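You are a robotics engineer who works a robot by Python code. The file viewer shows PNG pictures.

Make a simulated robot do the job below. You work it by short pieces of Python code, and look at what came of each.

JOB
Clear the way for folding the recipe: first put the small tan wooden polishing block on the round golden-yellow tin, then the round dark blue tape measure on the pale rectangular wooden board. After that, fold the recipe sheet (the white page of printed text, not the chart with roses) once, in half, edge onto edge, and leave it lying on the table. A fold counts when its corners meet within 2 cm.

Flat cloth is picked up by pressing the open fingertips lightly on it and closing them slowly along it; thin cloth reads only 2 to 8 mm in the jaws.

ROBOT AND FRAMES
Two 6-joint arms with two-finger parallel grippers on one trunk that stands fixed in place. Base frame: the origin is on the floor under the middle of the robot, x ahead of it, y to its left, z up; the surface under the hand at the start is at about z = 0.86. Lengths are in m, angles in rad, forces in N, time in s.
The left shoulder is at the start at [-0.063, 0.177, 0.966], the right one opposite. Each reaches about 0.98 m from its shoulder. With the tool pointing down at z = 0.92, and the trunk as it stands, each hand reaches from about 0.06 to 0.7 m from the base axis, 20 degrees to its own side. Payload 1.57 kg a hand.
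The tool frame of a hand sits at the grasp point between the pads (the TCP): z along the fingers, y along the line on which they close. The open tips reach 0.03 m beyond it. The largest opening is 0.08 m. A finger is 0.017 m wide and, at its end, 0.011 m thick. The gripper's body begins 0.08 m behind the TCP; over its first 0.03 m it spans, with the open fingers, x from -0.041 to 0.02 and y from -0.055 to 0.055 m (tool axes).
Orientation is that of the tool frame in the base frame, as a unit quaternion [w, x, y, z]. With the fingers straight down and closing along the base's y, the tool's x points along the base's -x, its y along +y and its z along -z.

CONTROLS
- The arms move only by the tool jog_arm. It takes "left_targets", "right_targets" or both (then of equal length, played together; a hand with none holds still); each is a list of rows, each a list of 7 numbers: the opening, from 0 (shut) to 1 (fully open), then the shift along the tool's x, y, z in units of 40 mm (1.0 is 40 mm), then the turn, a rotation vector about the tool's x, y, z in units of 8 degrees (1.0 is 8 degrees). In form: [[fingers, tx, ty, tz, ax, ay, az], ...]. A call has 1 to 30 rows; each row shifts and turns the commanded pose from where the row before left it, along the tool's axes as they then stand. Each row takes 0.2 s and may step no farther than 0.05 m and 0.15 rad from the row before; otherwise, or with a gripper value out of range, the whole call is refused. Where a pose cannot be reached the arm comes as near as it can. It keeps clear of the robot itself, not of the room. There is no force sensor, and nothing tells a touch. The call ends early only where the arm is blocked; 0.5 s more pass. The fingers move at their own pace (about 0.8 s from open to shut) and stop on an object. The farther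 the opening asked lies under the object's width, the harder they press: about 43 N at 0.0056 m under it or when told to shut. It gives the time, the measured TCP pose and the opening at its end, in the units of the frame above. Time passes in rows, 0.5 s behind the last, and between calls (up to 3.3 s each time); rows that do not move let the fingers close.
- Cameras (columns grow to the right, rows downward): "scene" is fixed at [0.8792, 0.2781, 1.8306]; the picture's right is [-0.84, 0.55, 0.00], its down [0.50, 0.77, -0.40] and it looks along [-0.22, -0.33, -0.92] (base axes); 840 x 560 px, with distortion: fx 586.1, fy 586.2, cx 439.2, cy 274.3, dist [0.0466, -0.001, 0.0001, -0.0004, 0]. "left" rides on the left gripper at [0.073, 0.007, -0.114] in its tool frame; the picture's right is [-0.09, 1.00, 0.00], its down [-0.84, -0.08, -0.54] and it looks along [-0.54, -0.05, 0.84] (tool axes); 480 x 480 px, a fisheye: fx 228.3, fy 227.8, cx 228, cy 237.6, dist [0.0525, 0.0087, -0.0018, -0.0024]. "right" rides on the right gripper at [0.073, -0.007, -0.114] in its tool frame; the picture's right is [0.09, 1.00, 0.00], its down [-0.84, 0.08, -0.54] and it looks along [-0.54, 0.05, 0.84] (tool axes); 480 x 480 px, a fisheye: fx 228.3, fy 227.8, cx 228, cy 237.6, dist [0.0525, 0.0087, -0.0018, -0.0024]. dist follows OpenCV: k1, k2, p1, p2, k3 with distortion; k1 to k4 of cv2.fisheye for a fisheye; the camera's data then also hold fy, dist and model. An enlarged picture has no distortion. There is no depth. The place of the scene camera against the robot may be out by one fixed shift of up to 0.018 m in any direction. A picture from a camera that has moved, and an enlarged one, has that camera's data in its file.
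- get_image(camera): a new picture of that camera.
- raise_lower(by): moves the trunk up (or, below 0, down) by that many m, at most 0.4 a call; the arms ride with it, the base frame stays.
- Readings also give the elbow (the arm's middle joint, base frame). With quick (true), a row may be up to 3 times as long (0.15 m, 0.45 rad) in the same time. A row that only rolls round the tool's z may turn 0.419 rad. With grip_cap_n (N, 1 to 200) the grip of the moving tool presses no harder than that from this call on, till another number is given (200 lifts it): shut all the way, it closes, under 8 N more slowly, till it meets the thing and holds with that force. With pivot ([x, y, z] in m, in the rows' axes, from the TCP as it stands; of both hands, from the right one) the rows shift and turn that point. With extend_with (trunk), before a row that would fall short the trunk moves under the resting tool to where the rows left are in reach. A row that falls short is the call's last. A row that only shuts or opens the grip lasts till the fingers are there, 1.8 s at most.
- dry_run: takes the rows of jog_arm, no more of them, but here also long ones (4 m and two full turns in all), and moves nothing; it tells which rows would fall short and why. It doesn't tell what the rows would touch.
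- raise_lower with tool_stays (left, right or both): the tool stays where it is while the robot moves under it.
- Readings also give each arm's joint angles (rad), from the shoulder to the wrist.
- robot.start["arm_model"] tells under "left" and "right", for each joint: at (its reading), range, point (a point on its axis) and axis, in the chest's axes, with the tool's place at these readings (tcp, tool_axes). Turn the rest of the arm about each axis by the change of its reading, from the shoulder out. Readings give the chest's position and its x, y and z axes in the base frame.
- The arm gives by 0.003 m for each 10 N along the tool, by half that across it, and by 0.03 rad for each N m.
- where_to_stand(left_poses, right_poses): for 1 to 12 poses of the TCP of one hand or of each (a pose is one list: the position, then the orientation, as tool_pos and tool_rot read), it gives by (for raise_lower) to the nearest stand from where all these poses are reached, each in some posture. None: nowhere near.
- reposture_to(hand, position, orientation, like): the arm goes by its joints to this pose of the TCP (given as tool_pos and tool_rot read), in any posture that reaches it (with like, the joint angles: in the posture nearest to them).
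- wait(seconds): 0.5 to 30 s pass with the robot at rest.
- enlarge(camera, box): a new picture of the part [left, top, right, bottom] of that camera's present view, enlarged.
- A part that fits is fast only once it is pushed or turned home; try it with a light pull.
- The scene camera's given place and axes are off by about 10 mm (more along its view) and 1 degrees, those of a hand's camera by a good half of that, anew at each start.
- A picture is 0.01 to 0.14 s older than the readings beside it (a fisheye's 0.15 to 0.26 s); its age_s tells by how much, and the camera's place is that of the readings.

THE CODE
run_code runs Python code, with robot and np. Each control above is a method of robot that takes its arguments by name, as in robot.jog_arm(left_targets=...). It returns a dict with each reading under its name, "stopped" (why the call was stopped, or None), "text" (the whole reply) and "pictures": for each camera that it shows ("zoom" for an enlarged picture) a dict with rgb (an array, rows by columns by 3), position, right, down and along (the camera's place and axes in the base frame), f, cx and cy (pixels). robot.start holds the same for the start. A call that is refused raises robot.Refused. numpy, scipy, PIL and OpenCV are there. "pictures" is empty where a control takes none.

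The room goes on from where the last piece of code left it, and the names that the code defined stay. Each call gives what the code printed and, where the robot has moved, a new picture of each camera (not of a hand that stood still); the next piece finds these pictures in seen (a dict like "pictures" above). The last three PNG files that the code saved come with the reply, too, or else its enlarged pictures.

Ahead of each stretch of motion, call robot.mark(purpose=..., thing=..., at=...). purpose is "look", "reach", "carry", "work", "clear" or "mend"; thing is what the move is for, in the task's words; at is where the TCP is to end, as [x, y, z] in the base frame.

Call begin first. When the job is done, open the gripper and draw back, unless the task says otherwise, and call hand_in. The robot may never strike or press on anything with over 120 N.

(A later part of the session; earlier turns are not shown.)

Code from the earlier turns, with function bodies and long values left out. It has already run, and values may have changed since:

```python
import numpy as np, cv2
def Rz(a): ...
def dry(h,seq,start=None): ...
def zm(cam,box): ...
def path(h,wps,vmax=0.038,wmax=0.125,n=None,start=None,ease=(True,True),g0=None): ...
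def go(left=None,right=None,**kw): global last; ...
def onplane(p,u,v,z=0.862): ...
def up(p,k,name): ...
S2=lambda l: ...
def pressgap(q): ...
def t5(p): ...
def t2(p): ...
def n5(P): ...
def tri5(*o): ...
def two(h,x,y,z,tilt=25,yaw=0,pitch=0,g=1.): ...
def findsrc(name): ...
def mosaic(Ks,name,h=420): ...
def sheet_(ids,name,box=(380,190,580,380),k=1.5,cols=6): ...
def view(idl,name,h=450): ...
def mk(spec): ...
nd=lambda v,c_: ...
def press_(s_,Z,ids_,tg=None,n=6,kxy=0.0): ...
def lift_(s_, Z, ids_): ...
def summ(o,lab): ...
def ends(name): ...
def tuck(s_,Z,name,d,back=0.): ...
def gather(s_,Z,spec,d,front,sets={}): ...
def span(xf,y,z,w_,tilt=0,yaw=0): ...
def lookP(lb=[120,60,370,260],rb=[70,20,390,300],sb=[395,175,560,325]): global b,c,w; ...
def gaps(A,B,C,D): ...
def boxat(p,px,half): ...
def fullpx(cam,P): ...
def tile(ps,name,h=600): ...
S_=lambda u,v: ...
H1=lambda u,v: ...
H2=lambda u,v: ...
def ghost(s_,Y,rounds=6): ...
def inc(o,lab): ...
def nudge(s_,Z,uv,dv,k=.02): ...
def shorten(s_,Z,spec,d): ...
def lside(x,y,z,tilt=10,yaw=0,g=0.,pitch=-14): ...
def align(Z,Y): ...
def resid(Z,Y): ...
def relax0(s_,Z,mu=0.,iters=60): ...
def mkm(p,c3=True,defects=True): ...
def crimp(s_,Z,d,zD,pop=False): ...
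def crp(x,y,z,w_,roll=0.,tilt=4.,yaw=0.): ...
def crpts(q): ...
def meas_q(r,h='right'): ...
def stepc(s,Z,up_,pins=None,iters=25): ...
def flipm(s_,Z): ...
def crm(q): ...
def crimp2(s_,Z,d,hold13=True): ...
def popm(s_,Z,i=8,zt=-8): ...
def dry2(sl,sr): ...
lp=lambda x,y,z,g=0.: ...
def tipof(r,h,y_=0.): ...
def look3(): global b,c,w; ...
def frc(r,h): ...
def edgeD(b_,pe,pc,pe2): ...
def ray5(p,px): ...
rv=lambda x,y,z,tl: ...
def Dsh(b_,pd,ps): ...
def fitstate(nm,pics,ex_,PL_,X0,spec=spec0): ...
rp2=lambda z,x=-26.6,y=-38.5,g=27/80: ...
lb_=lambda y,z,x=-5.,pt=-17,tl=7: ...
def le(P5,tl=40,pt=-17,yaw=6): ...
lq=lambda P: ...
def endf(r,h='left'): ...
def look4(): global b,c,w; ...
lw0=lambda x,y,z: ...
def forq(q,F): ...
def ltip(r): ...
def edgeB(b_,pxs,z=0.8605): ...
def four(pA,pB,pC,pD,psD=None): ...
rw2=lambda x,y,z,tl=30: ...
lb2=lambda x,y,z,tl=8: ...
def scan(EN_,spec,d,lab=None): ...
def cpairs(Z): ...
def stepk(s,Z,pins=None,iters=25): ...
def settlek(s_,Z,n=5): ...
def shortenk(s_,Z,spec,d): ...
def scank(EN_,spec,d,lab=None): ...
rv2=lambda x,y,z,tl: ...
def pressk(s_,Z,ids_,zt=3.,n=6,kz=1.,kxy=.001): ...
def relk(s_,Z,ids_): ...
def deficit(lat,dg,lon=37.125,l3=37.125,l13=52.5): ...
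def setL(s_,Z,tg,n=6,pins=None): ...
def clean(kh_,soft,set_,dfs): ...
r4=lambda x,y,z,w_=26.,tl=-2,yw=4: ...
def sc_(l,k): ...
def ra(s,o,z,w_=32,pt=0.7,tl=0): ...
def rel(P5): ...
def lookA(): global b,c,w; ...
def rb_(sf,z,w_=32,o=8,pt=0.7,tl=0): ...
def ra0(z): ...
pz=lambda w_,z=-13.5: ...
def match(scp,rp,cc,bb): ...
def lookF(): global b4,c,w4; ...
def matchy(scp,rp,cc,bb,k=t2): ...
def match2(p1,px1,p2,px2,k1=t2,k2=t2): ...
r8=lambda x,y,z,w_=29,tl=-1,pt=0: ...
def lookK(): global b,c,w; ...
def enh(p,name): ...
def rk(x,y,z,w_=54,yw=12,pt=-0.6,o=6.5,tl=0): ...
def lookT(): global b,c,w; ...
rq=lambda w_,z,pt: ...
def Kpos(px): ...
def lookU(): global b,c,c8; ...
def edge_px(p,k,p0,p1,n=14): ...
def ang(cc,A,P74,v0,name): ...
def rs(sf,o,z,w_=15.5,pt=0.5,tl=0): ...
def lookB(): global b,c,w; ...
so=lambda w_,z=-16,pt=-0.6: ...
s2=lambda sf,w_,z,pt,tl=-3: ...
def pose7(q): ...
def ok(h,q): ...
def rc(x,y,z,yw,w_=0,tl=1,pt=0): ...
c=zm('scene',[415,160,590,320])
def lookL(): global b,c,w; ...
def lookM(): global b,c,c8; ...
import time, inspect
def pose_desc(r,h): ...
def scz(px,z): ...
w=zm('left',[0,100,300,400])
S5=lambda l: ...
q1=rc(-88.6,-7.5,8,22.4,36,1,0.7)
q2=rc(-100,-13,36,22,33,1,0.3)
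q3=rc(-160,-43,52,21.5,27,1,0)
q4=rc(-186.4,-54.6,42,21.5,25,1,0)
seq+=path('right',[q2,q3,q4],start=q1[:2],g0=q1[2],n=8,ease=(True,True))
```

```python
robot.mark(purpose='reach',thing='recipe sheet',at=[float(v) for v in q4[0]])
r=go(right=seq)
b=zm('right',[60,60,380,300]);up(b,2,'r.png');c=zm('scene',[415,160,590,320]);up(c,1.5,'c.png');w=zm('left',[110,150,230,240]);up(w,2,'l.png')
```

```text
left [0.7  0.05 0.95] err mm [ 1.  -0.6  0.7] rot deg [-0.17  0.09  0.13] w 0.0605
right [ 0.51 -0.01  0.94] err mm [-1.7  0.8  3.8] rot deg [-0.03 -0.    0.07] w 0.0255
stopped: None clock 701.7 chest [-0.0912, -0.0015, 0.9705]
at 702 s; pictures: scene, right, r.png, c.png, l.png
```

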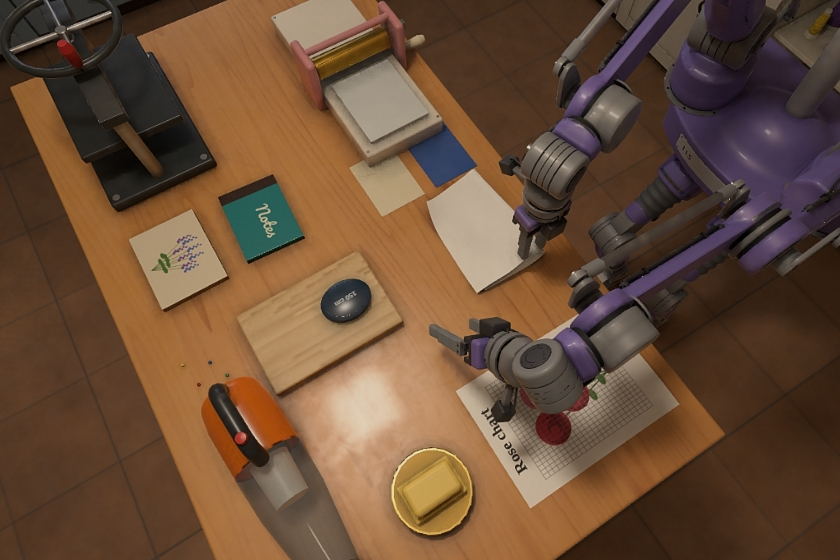

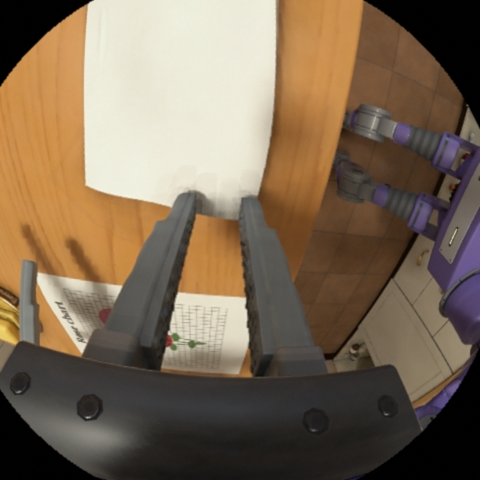

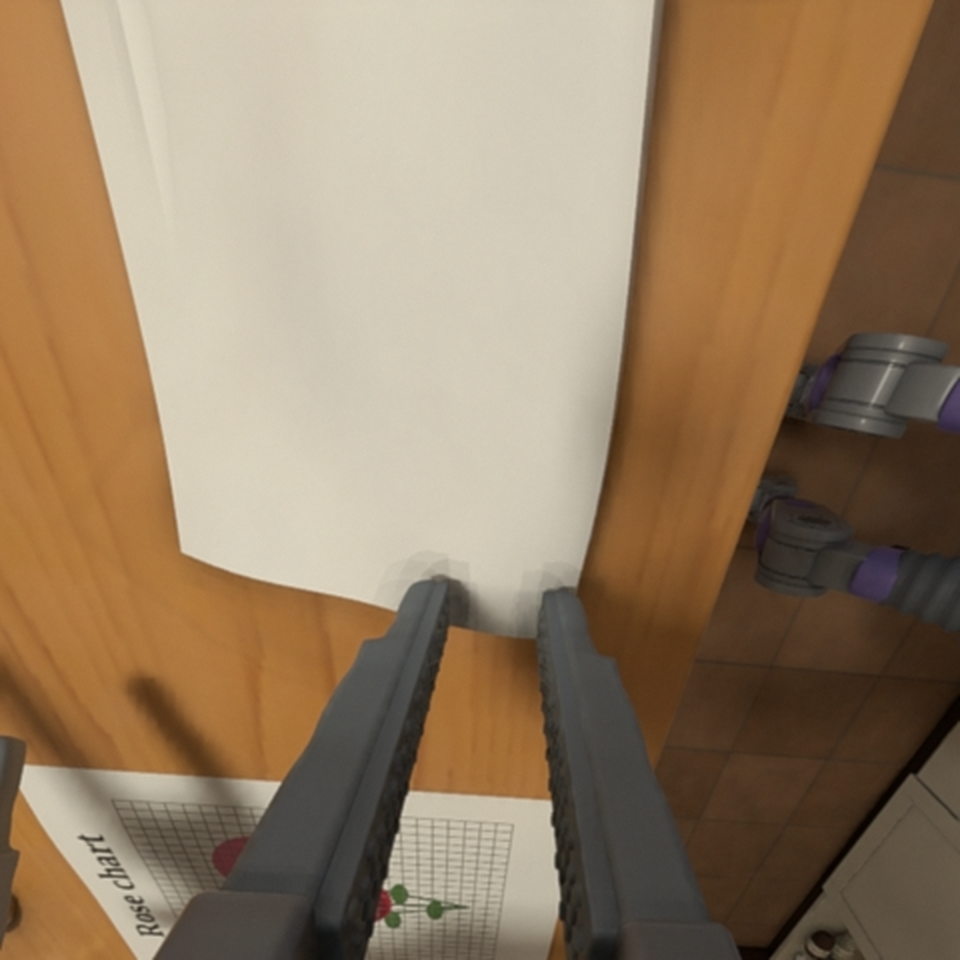

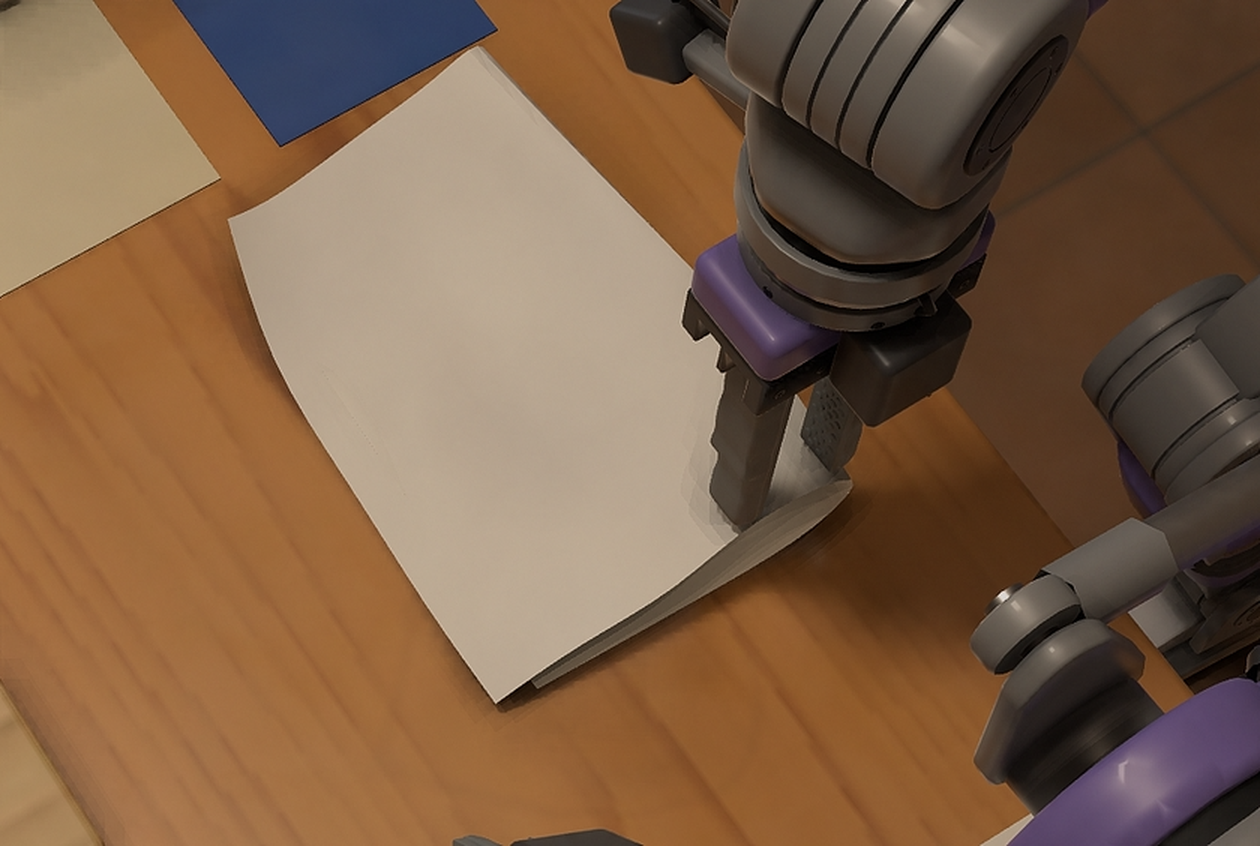

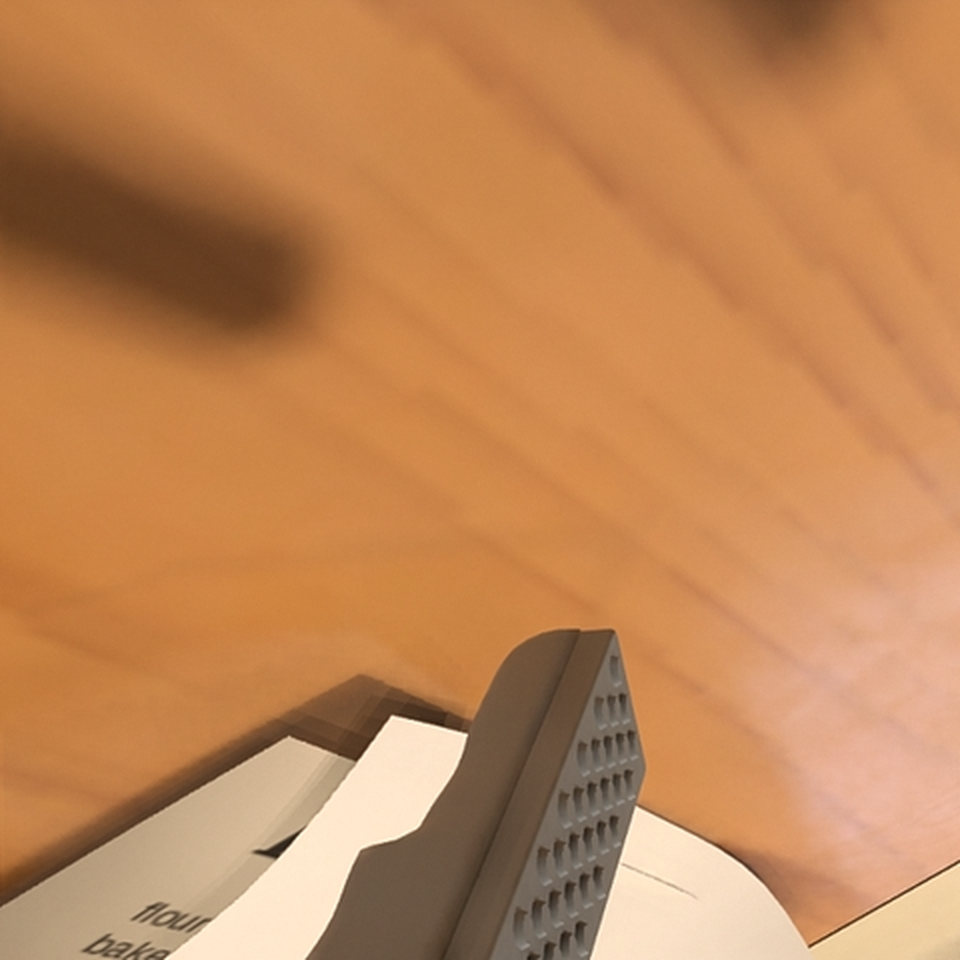

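```python
B_,e=tri5((c,*t5((497,704))),(b,*t2((181,552))),(w,*t2((391,715))));print(B_,e)
B2,e=tri5((c,*t5((497,704))),(w,*t2((391,715))));print(B2,e)
C2,e=tri5((c,*t5((537,688))),(w,*t2((289,737))));print(C2,e)
print(B2-C2,np.linalg.norm(B2-C2), Rz(-21.5)@(B2-C2))
print(tipof(last,'right'))
for z in (10,20,30,40): print(z,scz((852,483),z),scz((229,219),z))
```

```text
[-83.26  -8.78   6.75] [0.9 0.9 1.7]
[-82.82  -8.76   7.08] [1.3 1.3]
[-98.18 -14.09   1.27] [1.1 1.1]
[15.35  5.33  5.82] 17.25922162394398 [16.24 -0.67  5.82]
[-185.11  -62.41   45.76]
10 [-220.18  -63.84    9.  ] [ -30.99 -206.81    9.  ]
20 [-217.3   -59.47   19.  ] [ -30.1  -200.93   19.  ]
30 [-214.42  -55.09   29.  ] [ -29.21 -195.06   29.  ]
40 [-211.54  -50.72   39.  ] [ -28.31 -189.18   39.  ]
at 702 s; pictures: none, as the robot has not moved
```

```python
qv=two('right',-32,-256,66,26,15,0,1.0)
print(pressgap(qv), qv[0])
m1=rc(-178,-62,75,21.5,30,3,0);m2=two('right',-110,-170,95,14,18,0,0.7)
seq=path('right',[m1,m2,qv])
print(len(seq),dry('right',seq)['text'],min(pressgap(s) for s in seq))
```

```text
0.12082607690483405 [ 0.58 -0.26  0.96]
11 every row is in reach 0.12082607690483405
at 702 s; pictures: scene
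```

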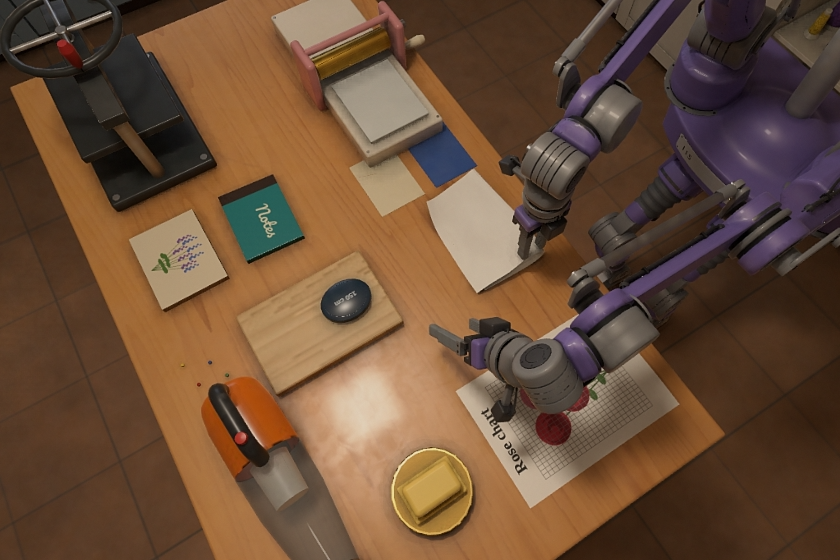

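```python
robot.mark(purpose='look',thing='recipe sheet',at=[float(v) for v in qv[0]])
r=go(right=seq)
b=zm('right',[110,40,400,300]);up(b,2,'r.png');c=zm('scene',[415,160,590,320]);up(c,1.5,'c.png');w=zm('left',[110,150,230,240]);up(w,2,'l.png')
```

```text
left [0.7  0.05 0.95] err mm [ 1.  -0.5  0.8] rot deg [-0.17  0.09  0.13] w 0.0605
right [ 0.58 -0.26  0.96] err mm [-0.5  1.3  3.4] rot deg [ 0.26 -0.01 -0.07] w 0.0788
stopped: None clock 704.4 chest [-0.0913, -0.0015, 0.9705]
at 704 s; pictures: scene, right, r.png, c.png, l.png
```

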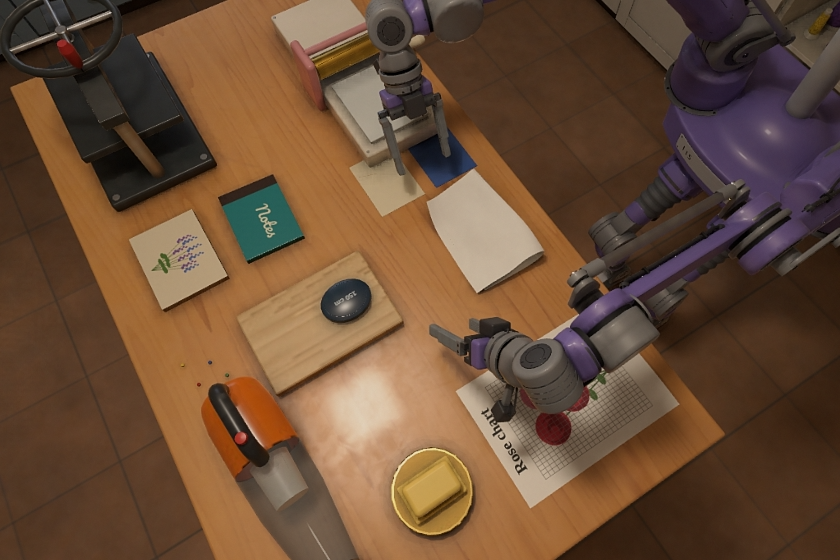

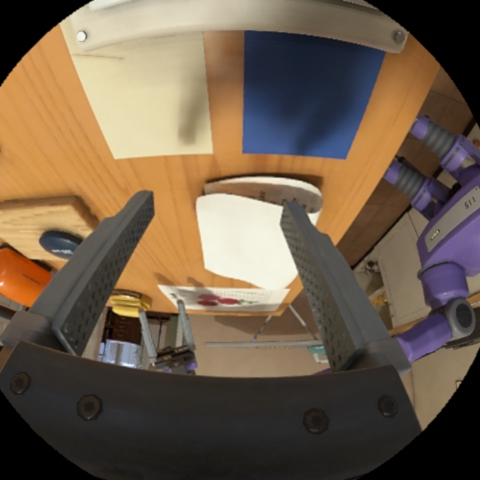

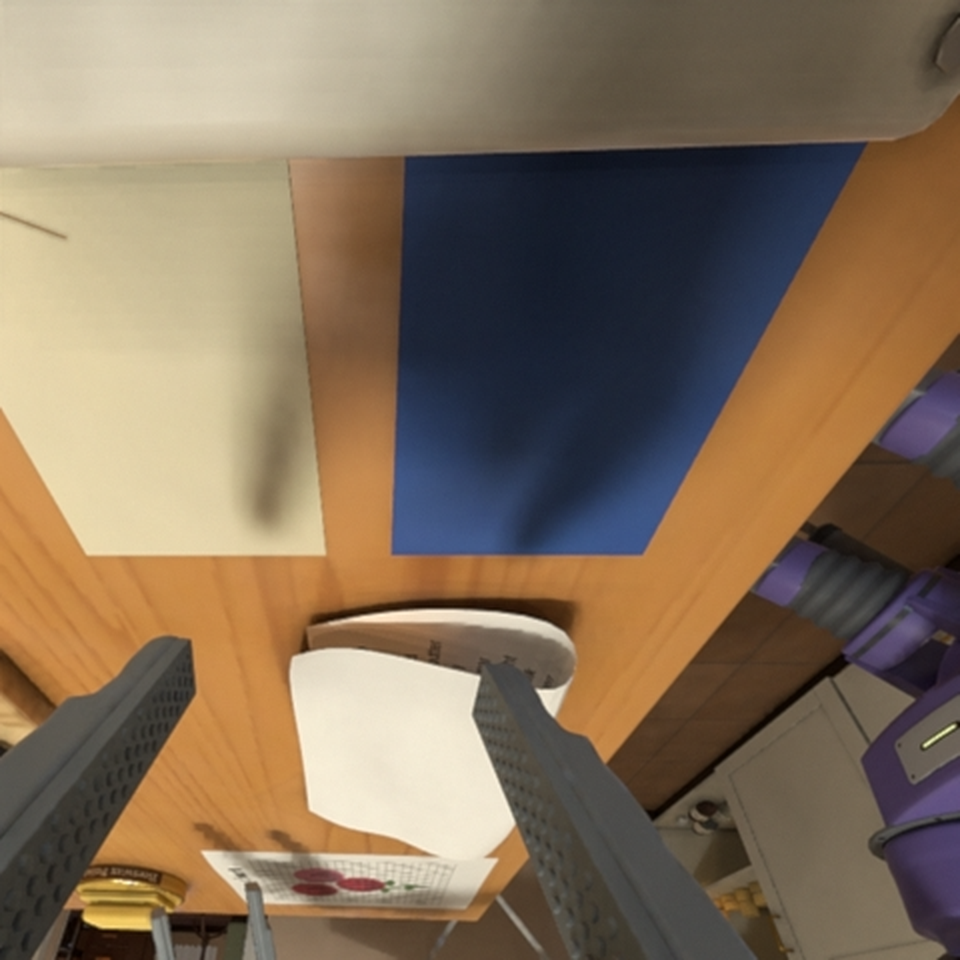

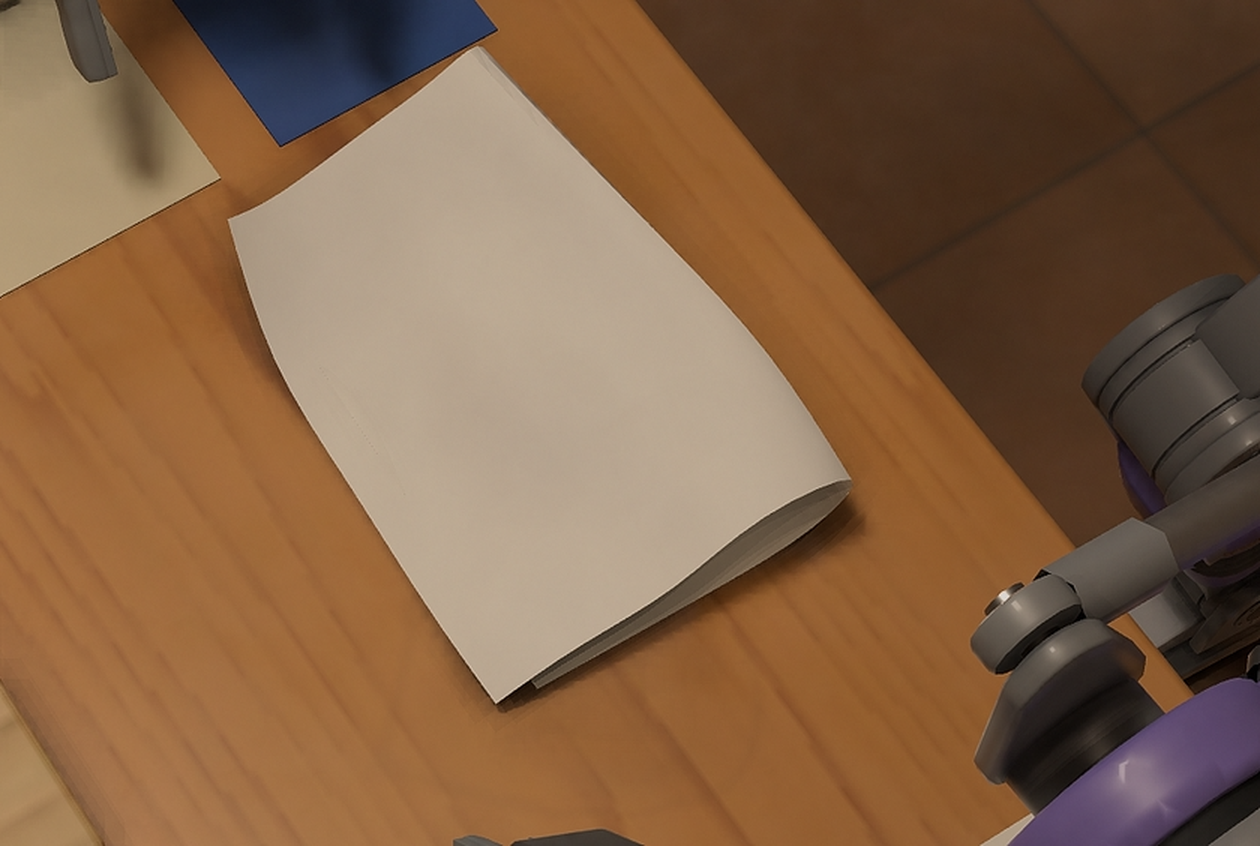

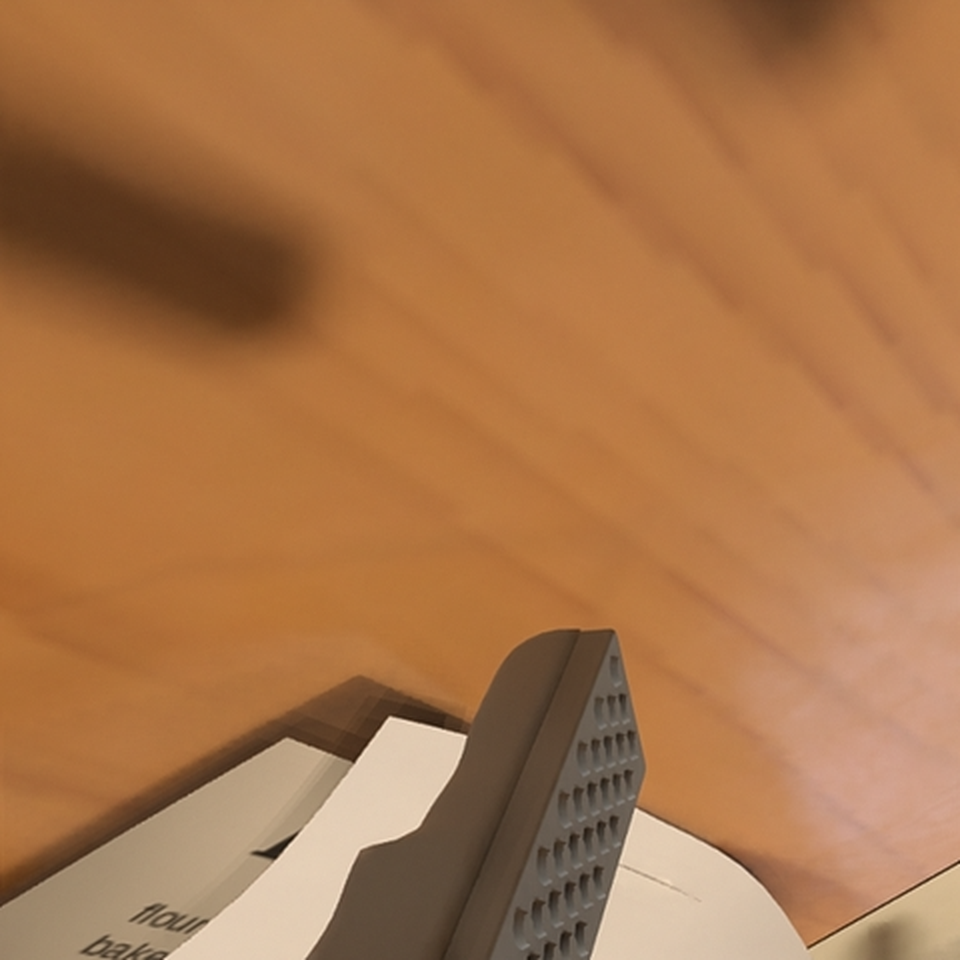

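```python
b1=b
b=zm('right',[175,155,255,235]);up(b,2,'r.png');c1=c
c2=zm('scene',[430,185,475,225]);up(c2,1.5,'c.png')
print(b['rgb'].shape,c2['rgb'].shape)
```

```text
(480, 480, 3) (564, 840, 3)
at 704 s; pictures: r.png, c.png
```

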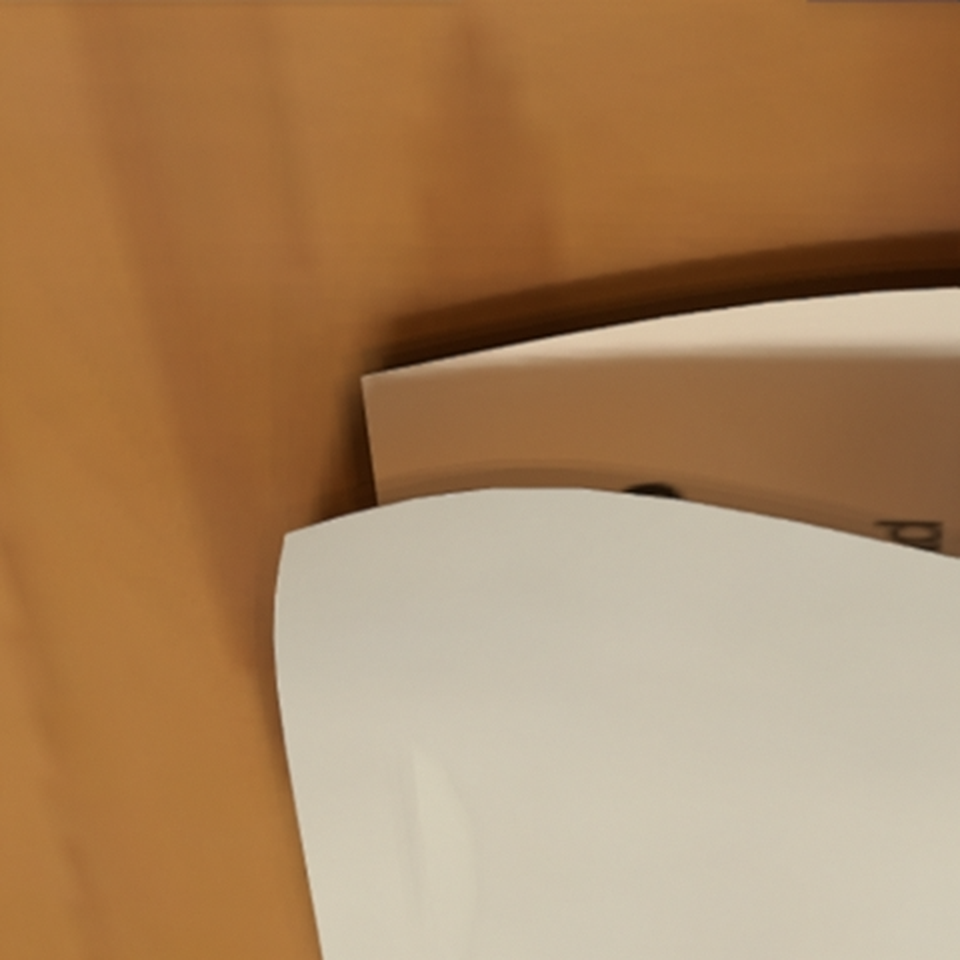

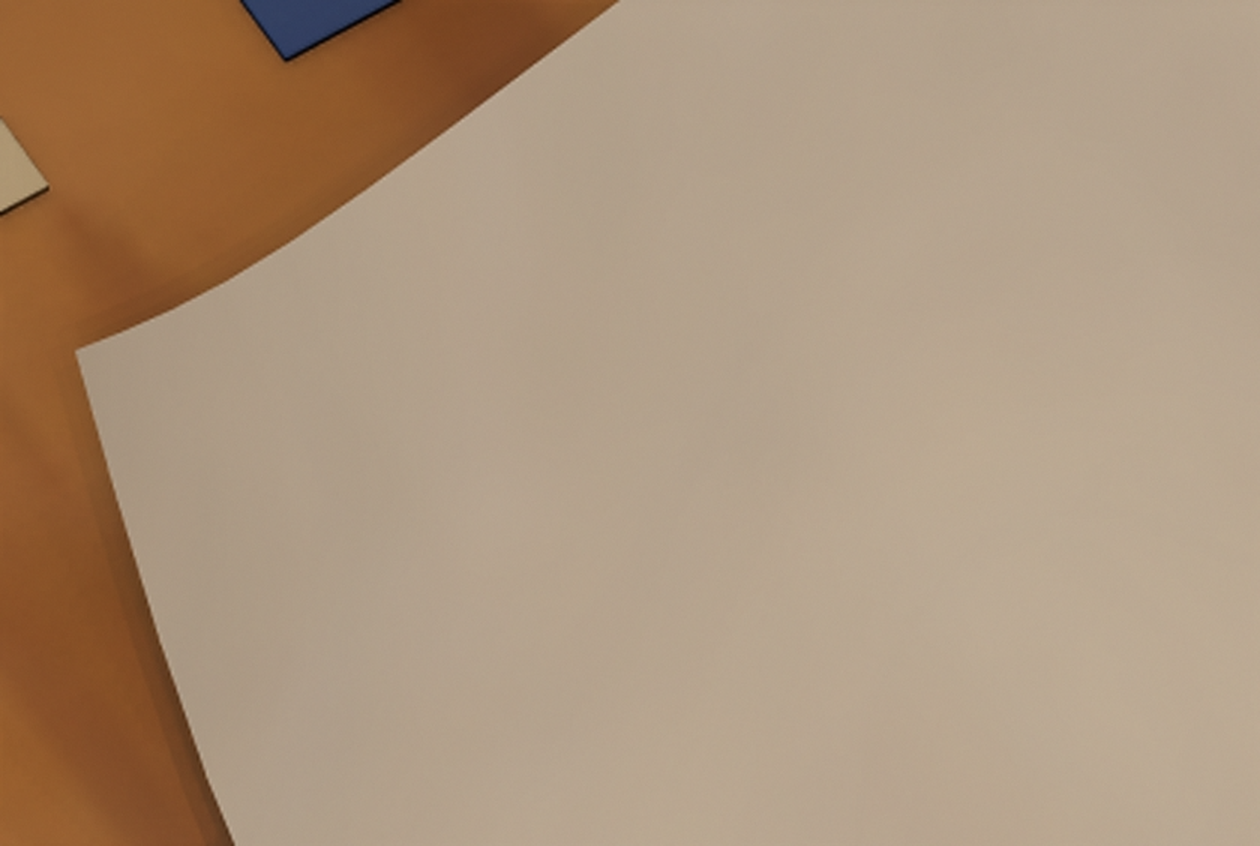

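```python
A_,e=tri5((c2,*t5((75,351))),(b,*t2((284,534))));print('A',A_,e)
B_,e=tri5((c,*t5((497,704))),(w,*t2((388,716))));print('B',B_,e)
C_,e=tri5((c,*t5((537,688))),(w,*t2((287,738))));print('C',C_,e)
print('B w/ right',tri5((c,*t5((497,704))),(w,*t2((388,716))),(b1,*t2((308,810)))))
a,d=ray5(b,(361,376))
for z in (0,2,4,6,8,10,12):
    D_=a+z*d;print(z,D_,'|C-D| %.1f'%np.linalg.norm(C_-D_),end=' ');gaps(A_,B_,C_,D_)
print(Dsh(b,(361,376),(398,318)))
# cards' corners as a calibration check
print(tri5((c2,*t5((48,187))),(b1,*t2((326,555)))),tri5((c2,*t5((286,59))),(b1,*t2((392,555)))))
print('A-B',np.linalg.norm(A_-B_))
```

```text
A [ -28.6  -196.79   25.69] [0.5 0.5]
B [-83.03  -8.73   7.17] [1.1 1.1]
C [-98.3  -14.     1.46] [1. 1.]
B w/ right (array([-82.84,  -8.27,   7.71]), array([1.2, 1. , 0.3]))
0 [ -33.93 -189.69    0.  ] |C-D| 187.1 B-C [16.2 -0.3  5.7] 17.1 | A-D [ 2.6 -8.5 25.7] 27.2
2 [ -33.58 -191.72    2.  ] |C-D| 189.1 B-C [16.2 -0.3  5.7] 17.1 | A-D [ 2.9 -6.5 23.7] 24.7
4 [ -33.23 -193.74    4.  ] |C-D| 191.2 B-C [16.2 -0.2  5.7] 17.1 | A-D [ 3.3 -4.4 21.7] 22.4
6 [ -32.89 -195.77    6.  ] |C-D| 193.2 B-C [16.2 -0.2  5.7] 17.1 | A-D [ 3.7 -2.4 19.7] 20.2
8 [ -32.54 -197.79    8.  ] |C-D| 195.3 B-C [16.2 -0.2  5.7] 17.1 | A-D [ 4.  -0.4 17.7] 18.2
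10 [ -32.19 -199.81   10.  ] |C-D| 197.4 B-C [16.2 -0.1  5.7] 17.1 | A-D [ 4.4  1.6 15.7] 16.4
12 [ -31.85 -201.84   12.  ] |C-D| 199.5 B-C [16.2 -0.1  5.7] 17.1 | A-D [ 4.7  3.7 13.7] 15.0
(array([ -32.45, -198.29,    8.5 ]), array([ 1.07, -0.03]))
(array([ -31.76, -229.39,   -0.55]), array([0.4, 0.4])) (array([ -55.47, -238.49,   -0.65]), array([0.2, 0.2]))
A-B 196.656331487345
at 704 s; pictures: none, as the robot has not moved
```

```python
bA=b;bA1=b1
qv2=two('right',-122,-296,82,26,15,0,1.0)
seq=path('right',[qv2],n=6)
t_=dry('right',seq)['text'];print(t_,qv2[0],pressgap(qv2))
if t_.startswith('every'):
    robot.mark(purpose='clear',thing='recipe sheet',at=[float(v) for v in qv2[0]])
    r=go(right=seq)
```

```text
every row is in reach [ 0.48 -0.27  0.97] 0.13682607690483384
left [0.7  0.05 0.95] err mm [ 1.1 -0.6  0.7] rot deg [-0.17  0.09  0.13] w 0.0605
right [ 0.48 -0.27  0.98] err mm [-1.7  0.5  1.9] rot deg [0.21 0.06 0.02] w 0.0788
stopped: None clock 706.1 chest [-0.0912, -0.0016, 0.9705]
at 706 s; pictures: scene, right
```

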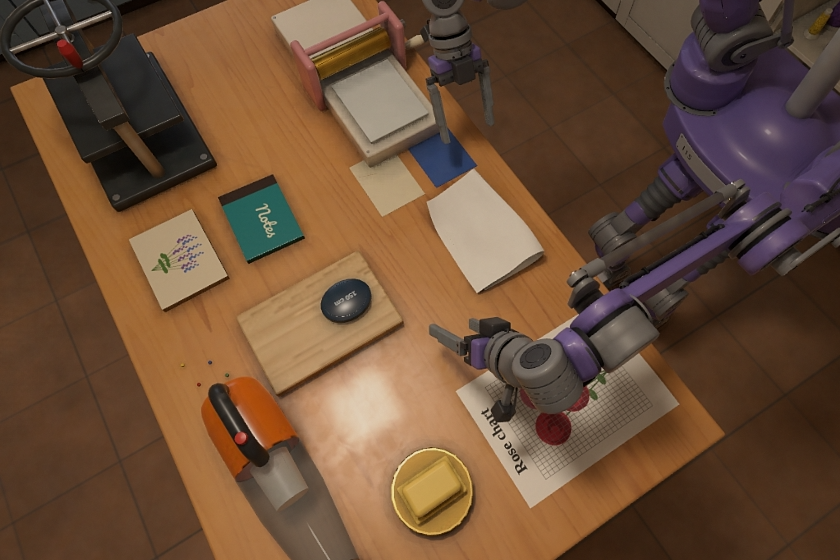

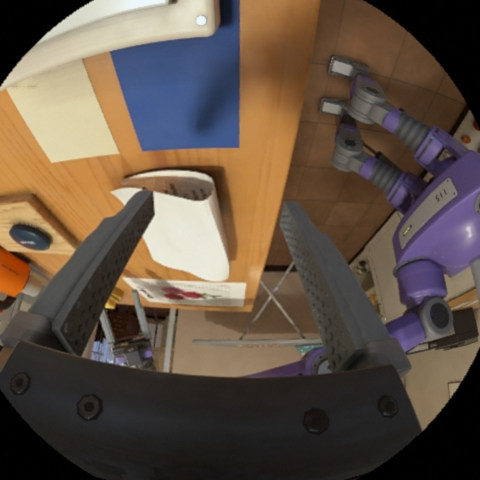

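```python
bB=zm('right',[90,135,170,215]);up(bB,2,'r.png')
```

```text
at 706 s; pictures: r.png
```

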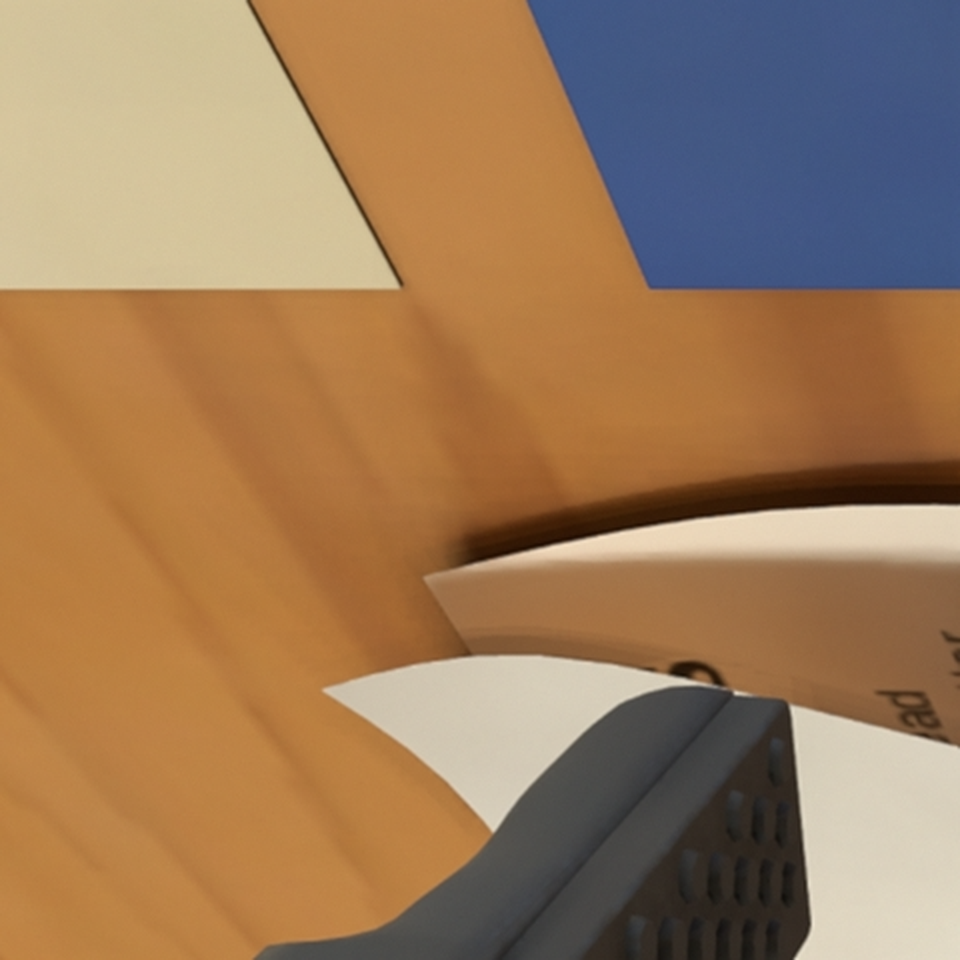

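```python
A2,e=tri5((bA,*t2((284,534))),(bB,*t2((322,690))));print('A',A2,e)
D2,e=tri5((bA,*t2((361,376))),(bB,*t2((423,577))));print('D',D2,e)
print('yellow',tri5((bA1,*t2((326,555))),(bB,*t2((403,289)))),'blue',tri5((bA1,*t2((392,555))),(bB,*t2((650,289)))))
gaps(A2,B_,C_,D2)
# sensitivity to a 2 px reading error
rng=np.random.default_rng(0);v=[]
for i in range(200):
    n_=lambda p:tuple(np.array(p)+rng.normal(0,1.5,2))
    v.append(np.linalg.norm(tri5((bA,*t2(n_((284,534)))),(bB,*t2(n_((322,690)))))[0]-tri5((bA,*t2(n_((361,376)))),(bB,*t2(n_((423,577)))))[0]))
print(np.mean(v),np.std(v))
w2=zm('left',[125,195,185,240]);up(w2,2,'l.png');c3=zm('scene',[470,272,505,298]);up(c3,1.5,'c.png')
```

```text
A [ -28.19 -196.13   24.11] [0.7 0.7]
D [ -32.81 -196.02    5.36] [0.6 0.6]
yellow (array([ -31.44, -228.88,   -2.03]), array([0.5, 0.5])) blue (array([ -55.03, -239.08,   -0.57]), array([0.4, 0.4]))
B-C [16.2 -0.2  5.7] 17.1 | A-D [ 4.3 -1.7 18.8] 19.3
19.32951169415977 0.4648826321408386
at 706 s; pictures: l.png, c.png
```

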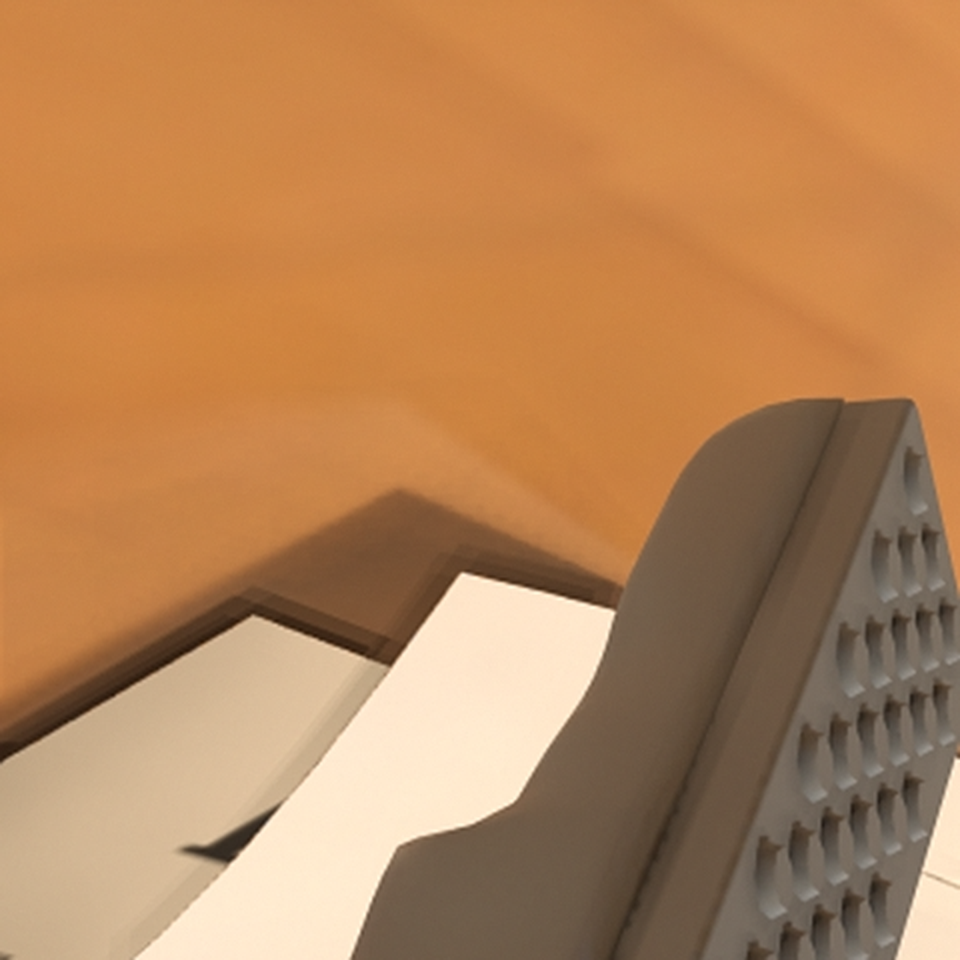

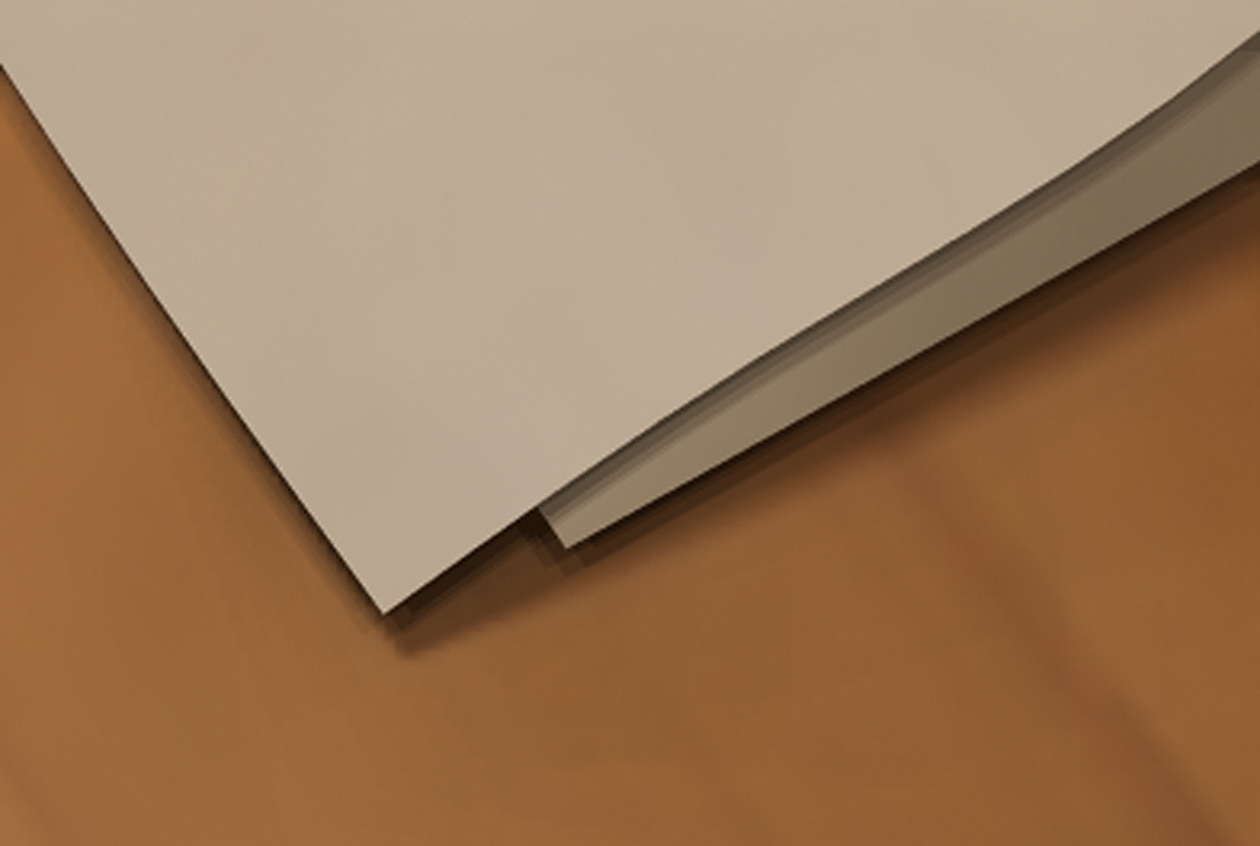

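```python
from scipy.ndimage import map_coordinates, gaussian_filter
from PIL import Image, ImageDraw
def cornerfit(p,k,c0,e1,e2,r0=5,r1=34,deg=1):
    im=p['rgb'].astype(float);im=np.dstack([gaussian_filter(im[...,i],0.6) for i in range(3)])
    f=lambda q:(np.array(q,float)+.5)/k-.5
    c0=f(c0);Ls=[]
    for e in (e1,e2):
        d=f(e)-c0;d/=np.linalg.norm(d);n=np.array([-d[1],d[0]]);pts=[]
        for s in np.arange(r0,r1,1.)/k*1.0:
            o=np.arange(-3,3.01,.1);q=c0+s*d+o[:,None]*n
            v=np.stack([map_coordinates(im[...,i],[q[:,1],q[:,0]],order=3) for i in range(3)],1)
            g=np.linalg.norm(np.gradient(v,axis=0),axis=1);g=np.clip(g-0.6*g.max(),0,None);pts.append((s,(o*g).sum()/g.sum()))
        pts=np.array(pts);a,b0=np.polyfit(pts[:,0],pts[:,1],1);Ls.append((c0+b0*n,d+a*n,np.std(pts[:,1]-a*pts[:,0]-b0)))
    t=np.linalg.solve(np.stack([Ls[0][1],-Ls[1][1]],1),Ls[1][0]-Ls[0][0]);P=Ls[0][0]+t[0]*Ls[0][1]
    print(((P+.5)*k-.5).round(1),round(Ls[0][2],2),round(Ls[1][2],2));return P
pA1=cornerfit(bA,2,(284,534),(278,580),(330,519),8,40)
pD1=cornerfit(bA,2,(361,376),(368,420),(410,366),8,40)
pA2=cornerfit(bB,2,(322,690),(365,716),(365,677),14,50)
pD2=cornerfit(bB,2,(423,577),(450,620),(465,566),10,44)
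pAc=cornerfit(c2,1.5,(75,351),(90,400),(125,332),8,50)
pB1=cornerfit(w2,2,(461,572),(432,612),(510,584),8,50);pC1=cornerfit(w2,2,(253,614),(210,638),(300,632),8,50)
pBc=cornerfit(c3,1.5,(384,614),(355,573),(425,584),8,50);pCc=cornerfit(c3,1.5,(565,549),(548,523),(610,524),8,32)
A2,e=tri5((bA,*pA1),(bB,*pA2));D2,e2=tri5((bA,*pD1),(bB,*pD2));B2,e3=tri5((w2,*pB1),(c3,*pBc));C2,e4=tri5((w2,*pC1),(c3,*pCc))
print(A2,D2,B2,C2,e,e2,e3,e4);gaps(A2,B2,C2,D2)
print(tri5((bA,*pA1),(c2,*pAc)),tri5((bB,*pA2),(c2,*pAc)))
tiles=[]
for p,P in ((bA,pA1),(bA,pD1),(bB,pA2),(bB,pD2)):
    x,y=int(round(P[0])),int(round(P[1]));t=Image.fromarray(p['rgb'][y-20:y+20,x-20:x+20].astype('uint8')).resize((400,400),Image.BICUBIC);d=ImageDraw.Draw(t);u,v=(P[0]-x+20.5)*10,(P[1]-y+20.5)*10;d.ellipse([u-3,v-3,u+3,v+3],outline=(255,0,0));tiles.append(np.array(t))
Image.fromarray(np.vstack([np.hstack(tiles[:2]),np.hstack(tiles[2:])])).save('r.png')
```

```text
[284.8 533.4] 0.08 0.04
[360.2 375.7] 0.06 0.05
[320.  689.3] 0.02 0.09
[421.1 575.7] 0.04 0.09
[ 74.6 350. ] 0.17 0.11
[460.5 571.7] 0.06 0.1
[253.4 614.4] 0.07 0.09
[383.1 614.2] 0.07 0.08
[565.9 548.3] 0.05 0.08
[ -28.17 -196.66   24.5 ] [ -32.69 -196.29    5.55] [-82.57  -8.79   7.07] [-98.   -13.6    1.41] [0.7 0.7] [0.7 0.7] [1.2 1.2] [1.2 1.2]
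B-C [16.1 -0.7  5.7] 17.1 | A-D [ 4.1 -1.9 19. ] 19.5
(array([ -28.61, -196.9 ,   25.7 ]), array([0.4, 0.4])) (array([ -28.74, -197.78,   24.51]), array([0.4, 0.4]))
at 706 s; pictures: r.png
```

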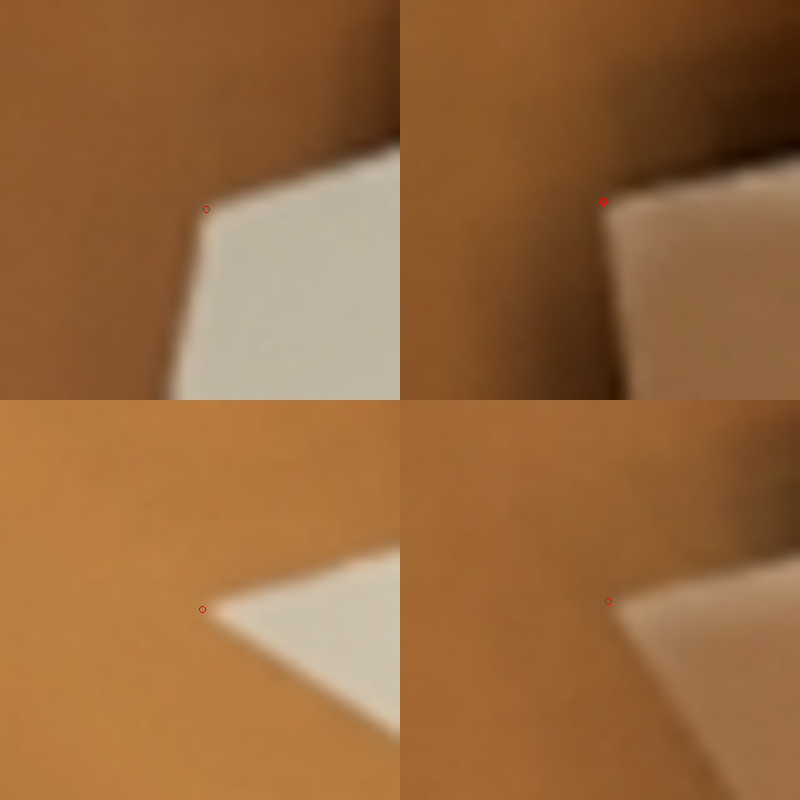

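```python
import cv2
print(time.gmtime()[3:6])
Z11=dict(A=A2,B=B2,C=C2,D=D2);REF=dict(w=w2,c=c3,cA=c2,pB1=pB1,pC1=pC1,pBc=pBc,pCc=pCc,pAc=pAc)
def trk(p0,P0,p1,k,dirs,r1=50,hs=16):
    x,y=int(round(P0[0])),int(round(P0[1]));g=lambda p:cv2.cvtColor(p['rgb'].astype('uint8'),cv2.COLOR_RGB2GRAY).astype('float32')
    t=g(p0)[y-hs:y+hs,x-hs:x+hs];m=cv2.matchTemplate(g(p1),t,cv2.TM_CCOEFF_NORMED);yy,xx=np.mgrid[:m.shape[0],:m.shape[1]];m=m-0.0006*np.hypot(xx+hs-x,yy+hs-y)
    j,i=np.unravel_index(m.argmax(),m.shape);P=np.array([i+hs+P0[0]-x,j+hs+P0[1]-y]);c0=(P+.5)*k-.5
    return cornerfit(p1,k,c0,c0+dirs[0],c0+dirs[1],8,r1)
def mBC():
    global wN,cN
    wN=zm('left',[125,195,185,240]);cN=zm('scene',[470,272,505,298])
    b1_=trk(REF['w'],REF['pB1'],wN,2,((-29,40),(49,12)));c1_=trk(REF['w'],REF['pC1'],wN,2,((-43,24),(47,18)))
    b2_=trk(REF['c'],REF['pBc'],cN,1.5,((-29,-41),(41,-30)));c2_=trk(REF['c'],REF['pCc'],cN,1.5,((-17,-26),(45,-25)),32)
    B,e=tri5((wN,*b1_),(cN,*b2_));C,e2=tri5((wN,*c1_),(cN,*c2_));print('B',B,'C',C,e,e2,'B-C',Rz(-21.5)@(B-C),'%.1f'%np.linalg.norm(B-C));return B,C
mBC()
qa=two('right',7.4,-183.2,31,26,15,0,1.0)
seq=path('right',[two('right',-45,-245,85,26,15,0,1.0),two('right',4,-194,58,26,15,0,1.0),qa],n=11)
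t_=dry('right',seq)['text'];print(t_,pressgap(qa),dry('right',seq+path('right',[two('right',7.4,-183.2,4,26,15,0,1.0)],start=qa[:2],n=4))['text'])
if t_.startswith('every'):
    robot.mark(purpose='reach',thing='recipe sheet',at=[float(v) for v in qa[0]])
    r=go(right=seq);print(tipof(r,'right'))
    b=zm('right',[240,140,330,230]);up(b,2,'r.png');c=zm('scene',[415,160,590,320]);up(c,1.5,'c.png');mBC()
```

```text
(0, 33, 42)
[460.5 571.8] 0.06 0.11
[253.4 614.4] 0.07 0.09
[383.1 614.3] 0.08 0.08
[566.  548.3] 0.05 0.09
B [-82.57  -8.79   7.07] C [-98.   -13.59   1.41] [1.2 1.2] [1.2 1.2] B-C [16.12 -1.19  5.66] 17.1
every row is in reach 0.0858260769048339 every row is in reach
left [0.7  0.05 0.95] err mm [ 1.  -0.5  0.7] rot deg [-0.17  0.09  0.13] w 0.0605
right [ 0.64 -0.21  0.93] err mm [-0.8 -0.7  3.1] rot deg [0.21 0.06 0.02] w 0.0788
stopped: None clock 708.5 chest [-0.0912, -0.0015, 0.9705]
[   6.86 -184.02   34.13]
[460.8 574.2] 0.09 0.13
[250.7 616.3] 0.05 0.12
[381.3 614.4] 0.06 0.09
[565.4 548.7] 0.05 0.08
B [-82.53  -8.64   7.48] C [-98.1  -13.44   1.71] [1. 1.] [1. 1.] B-C [16.25 -1.24  5.78] 17.3
at 709 s; pictures: scene, right, r.png, c.png
```

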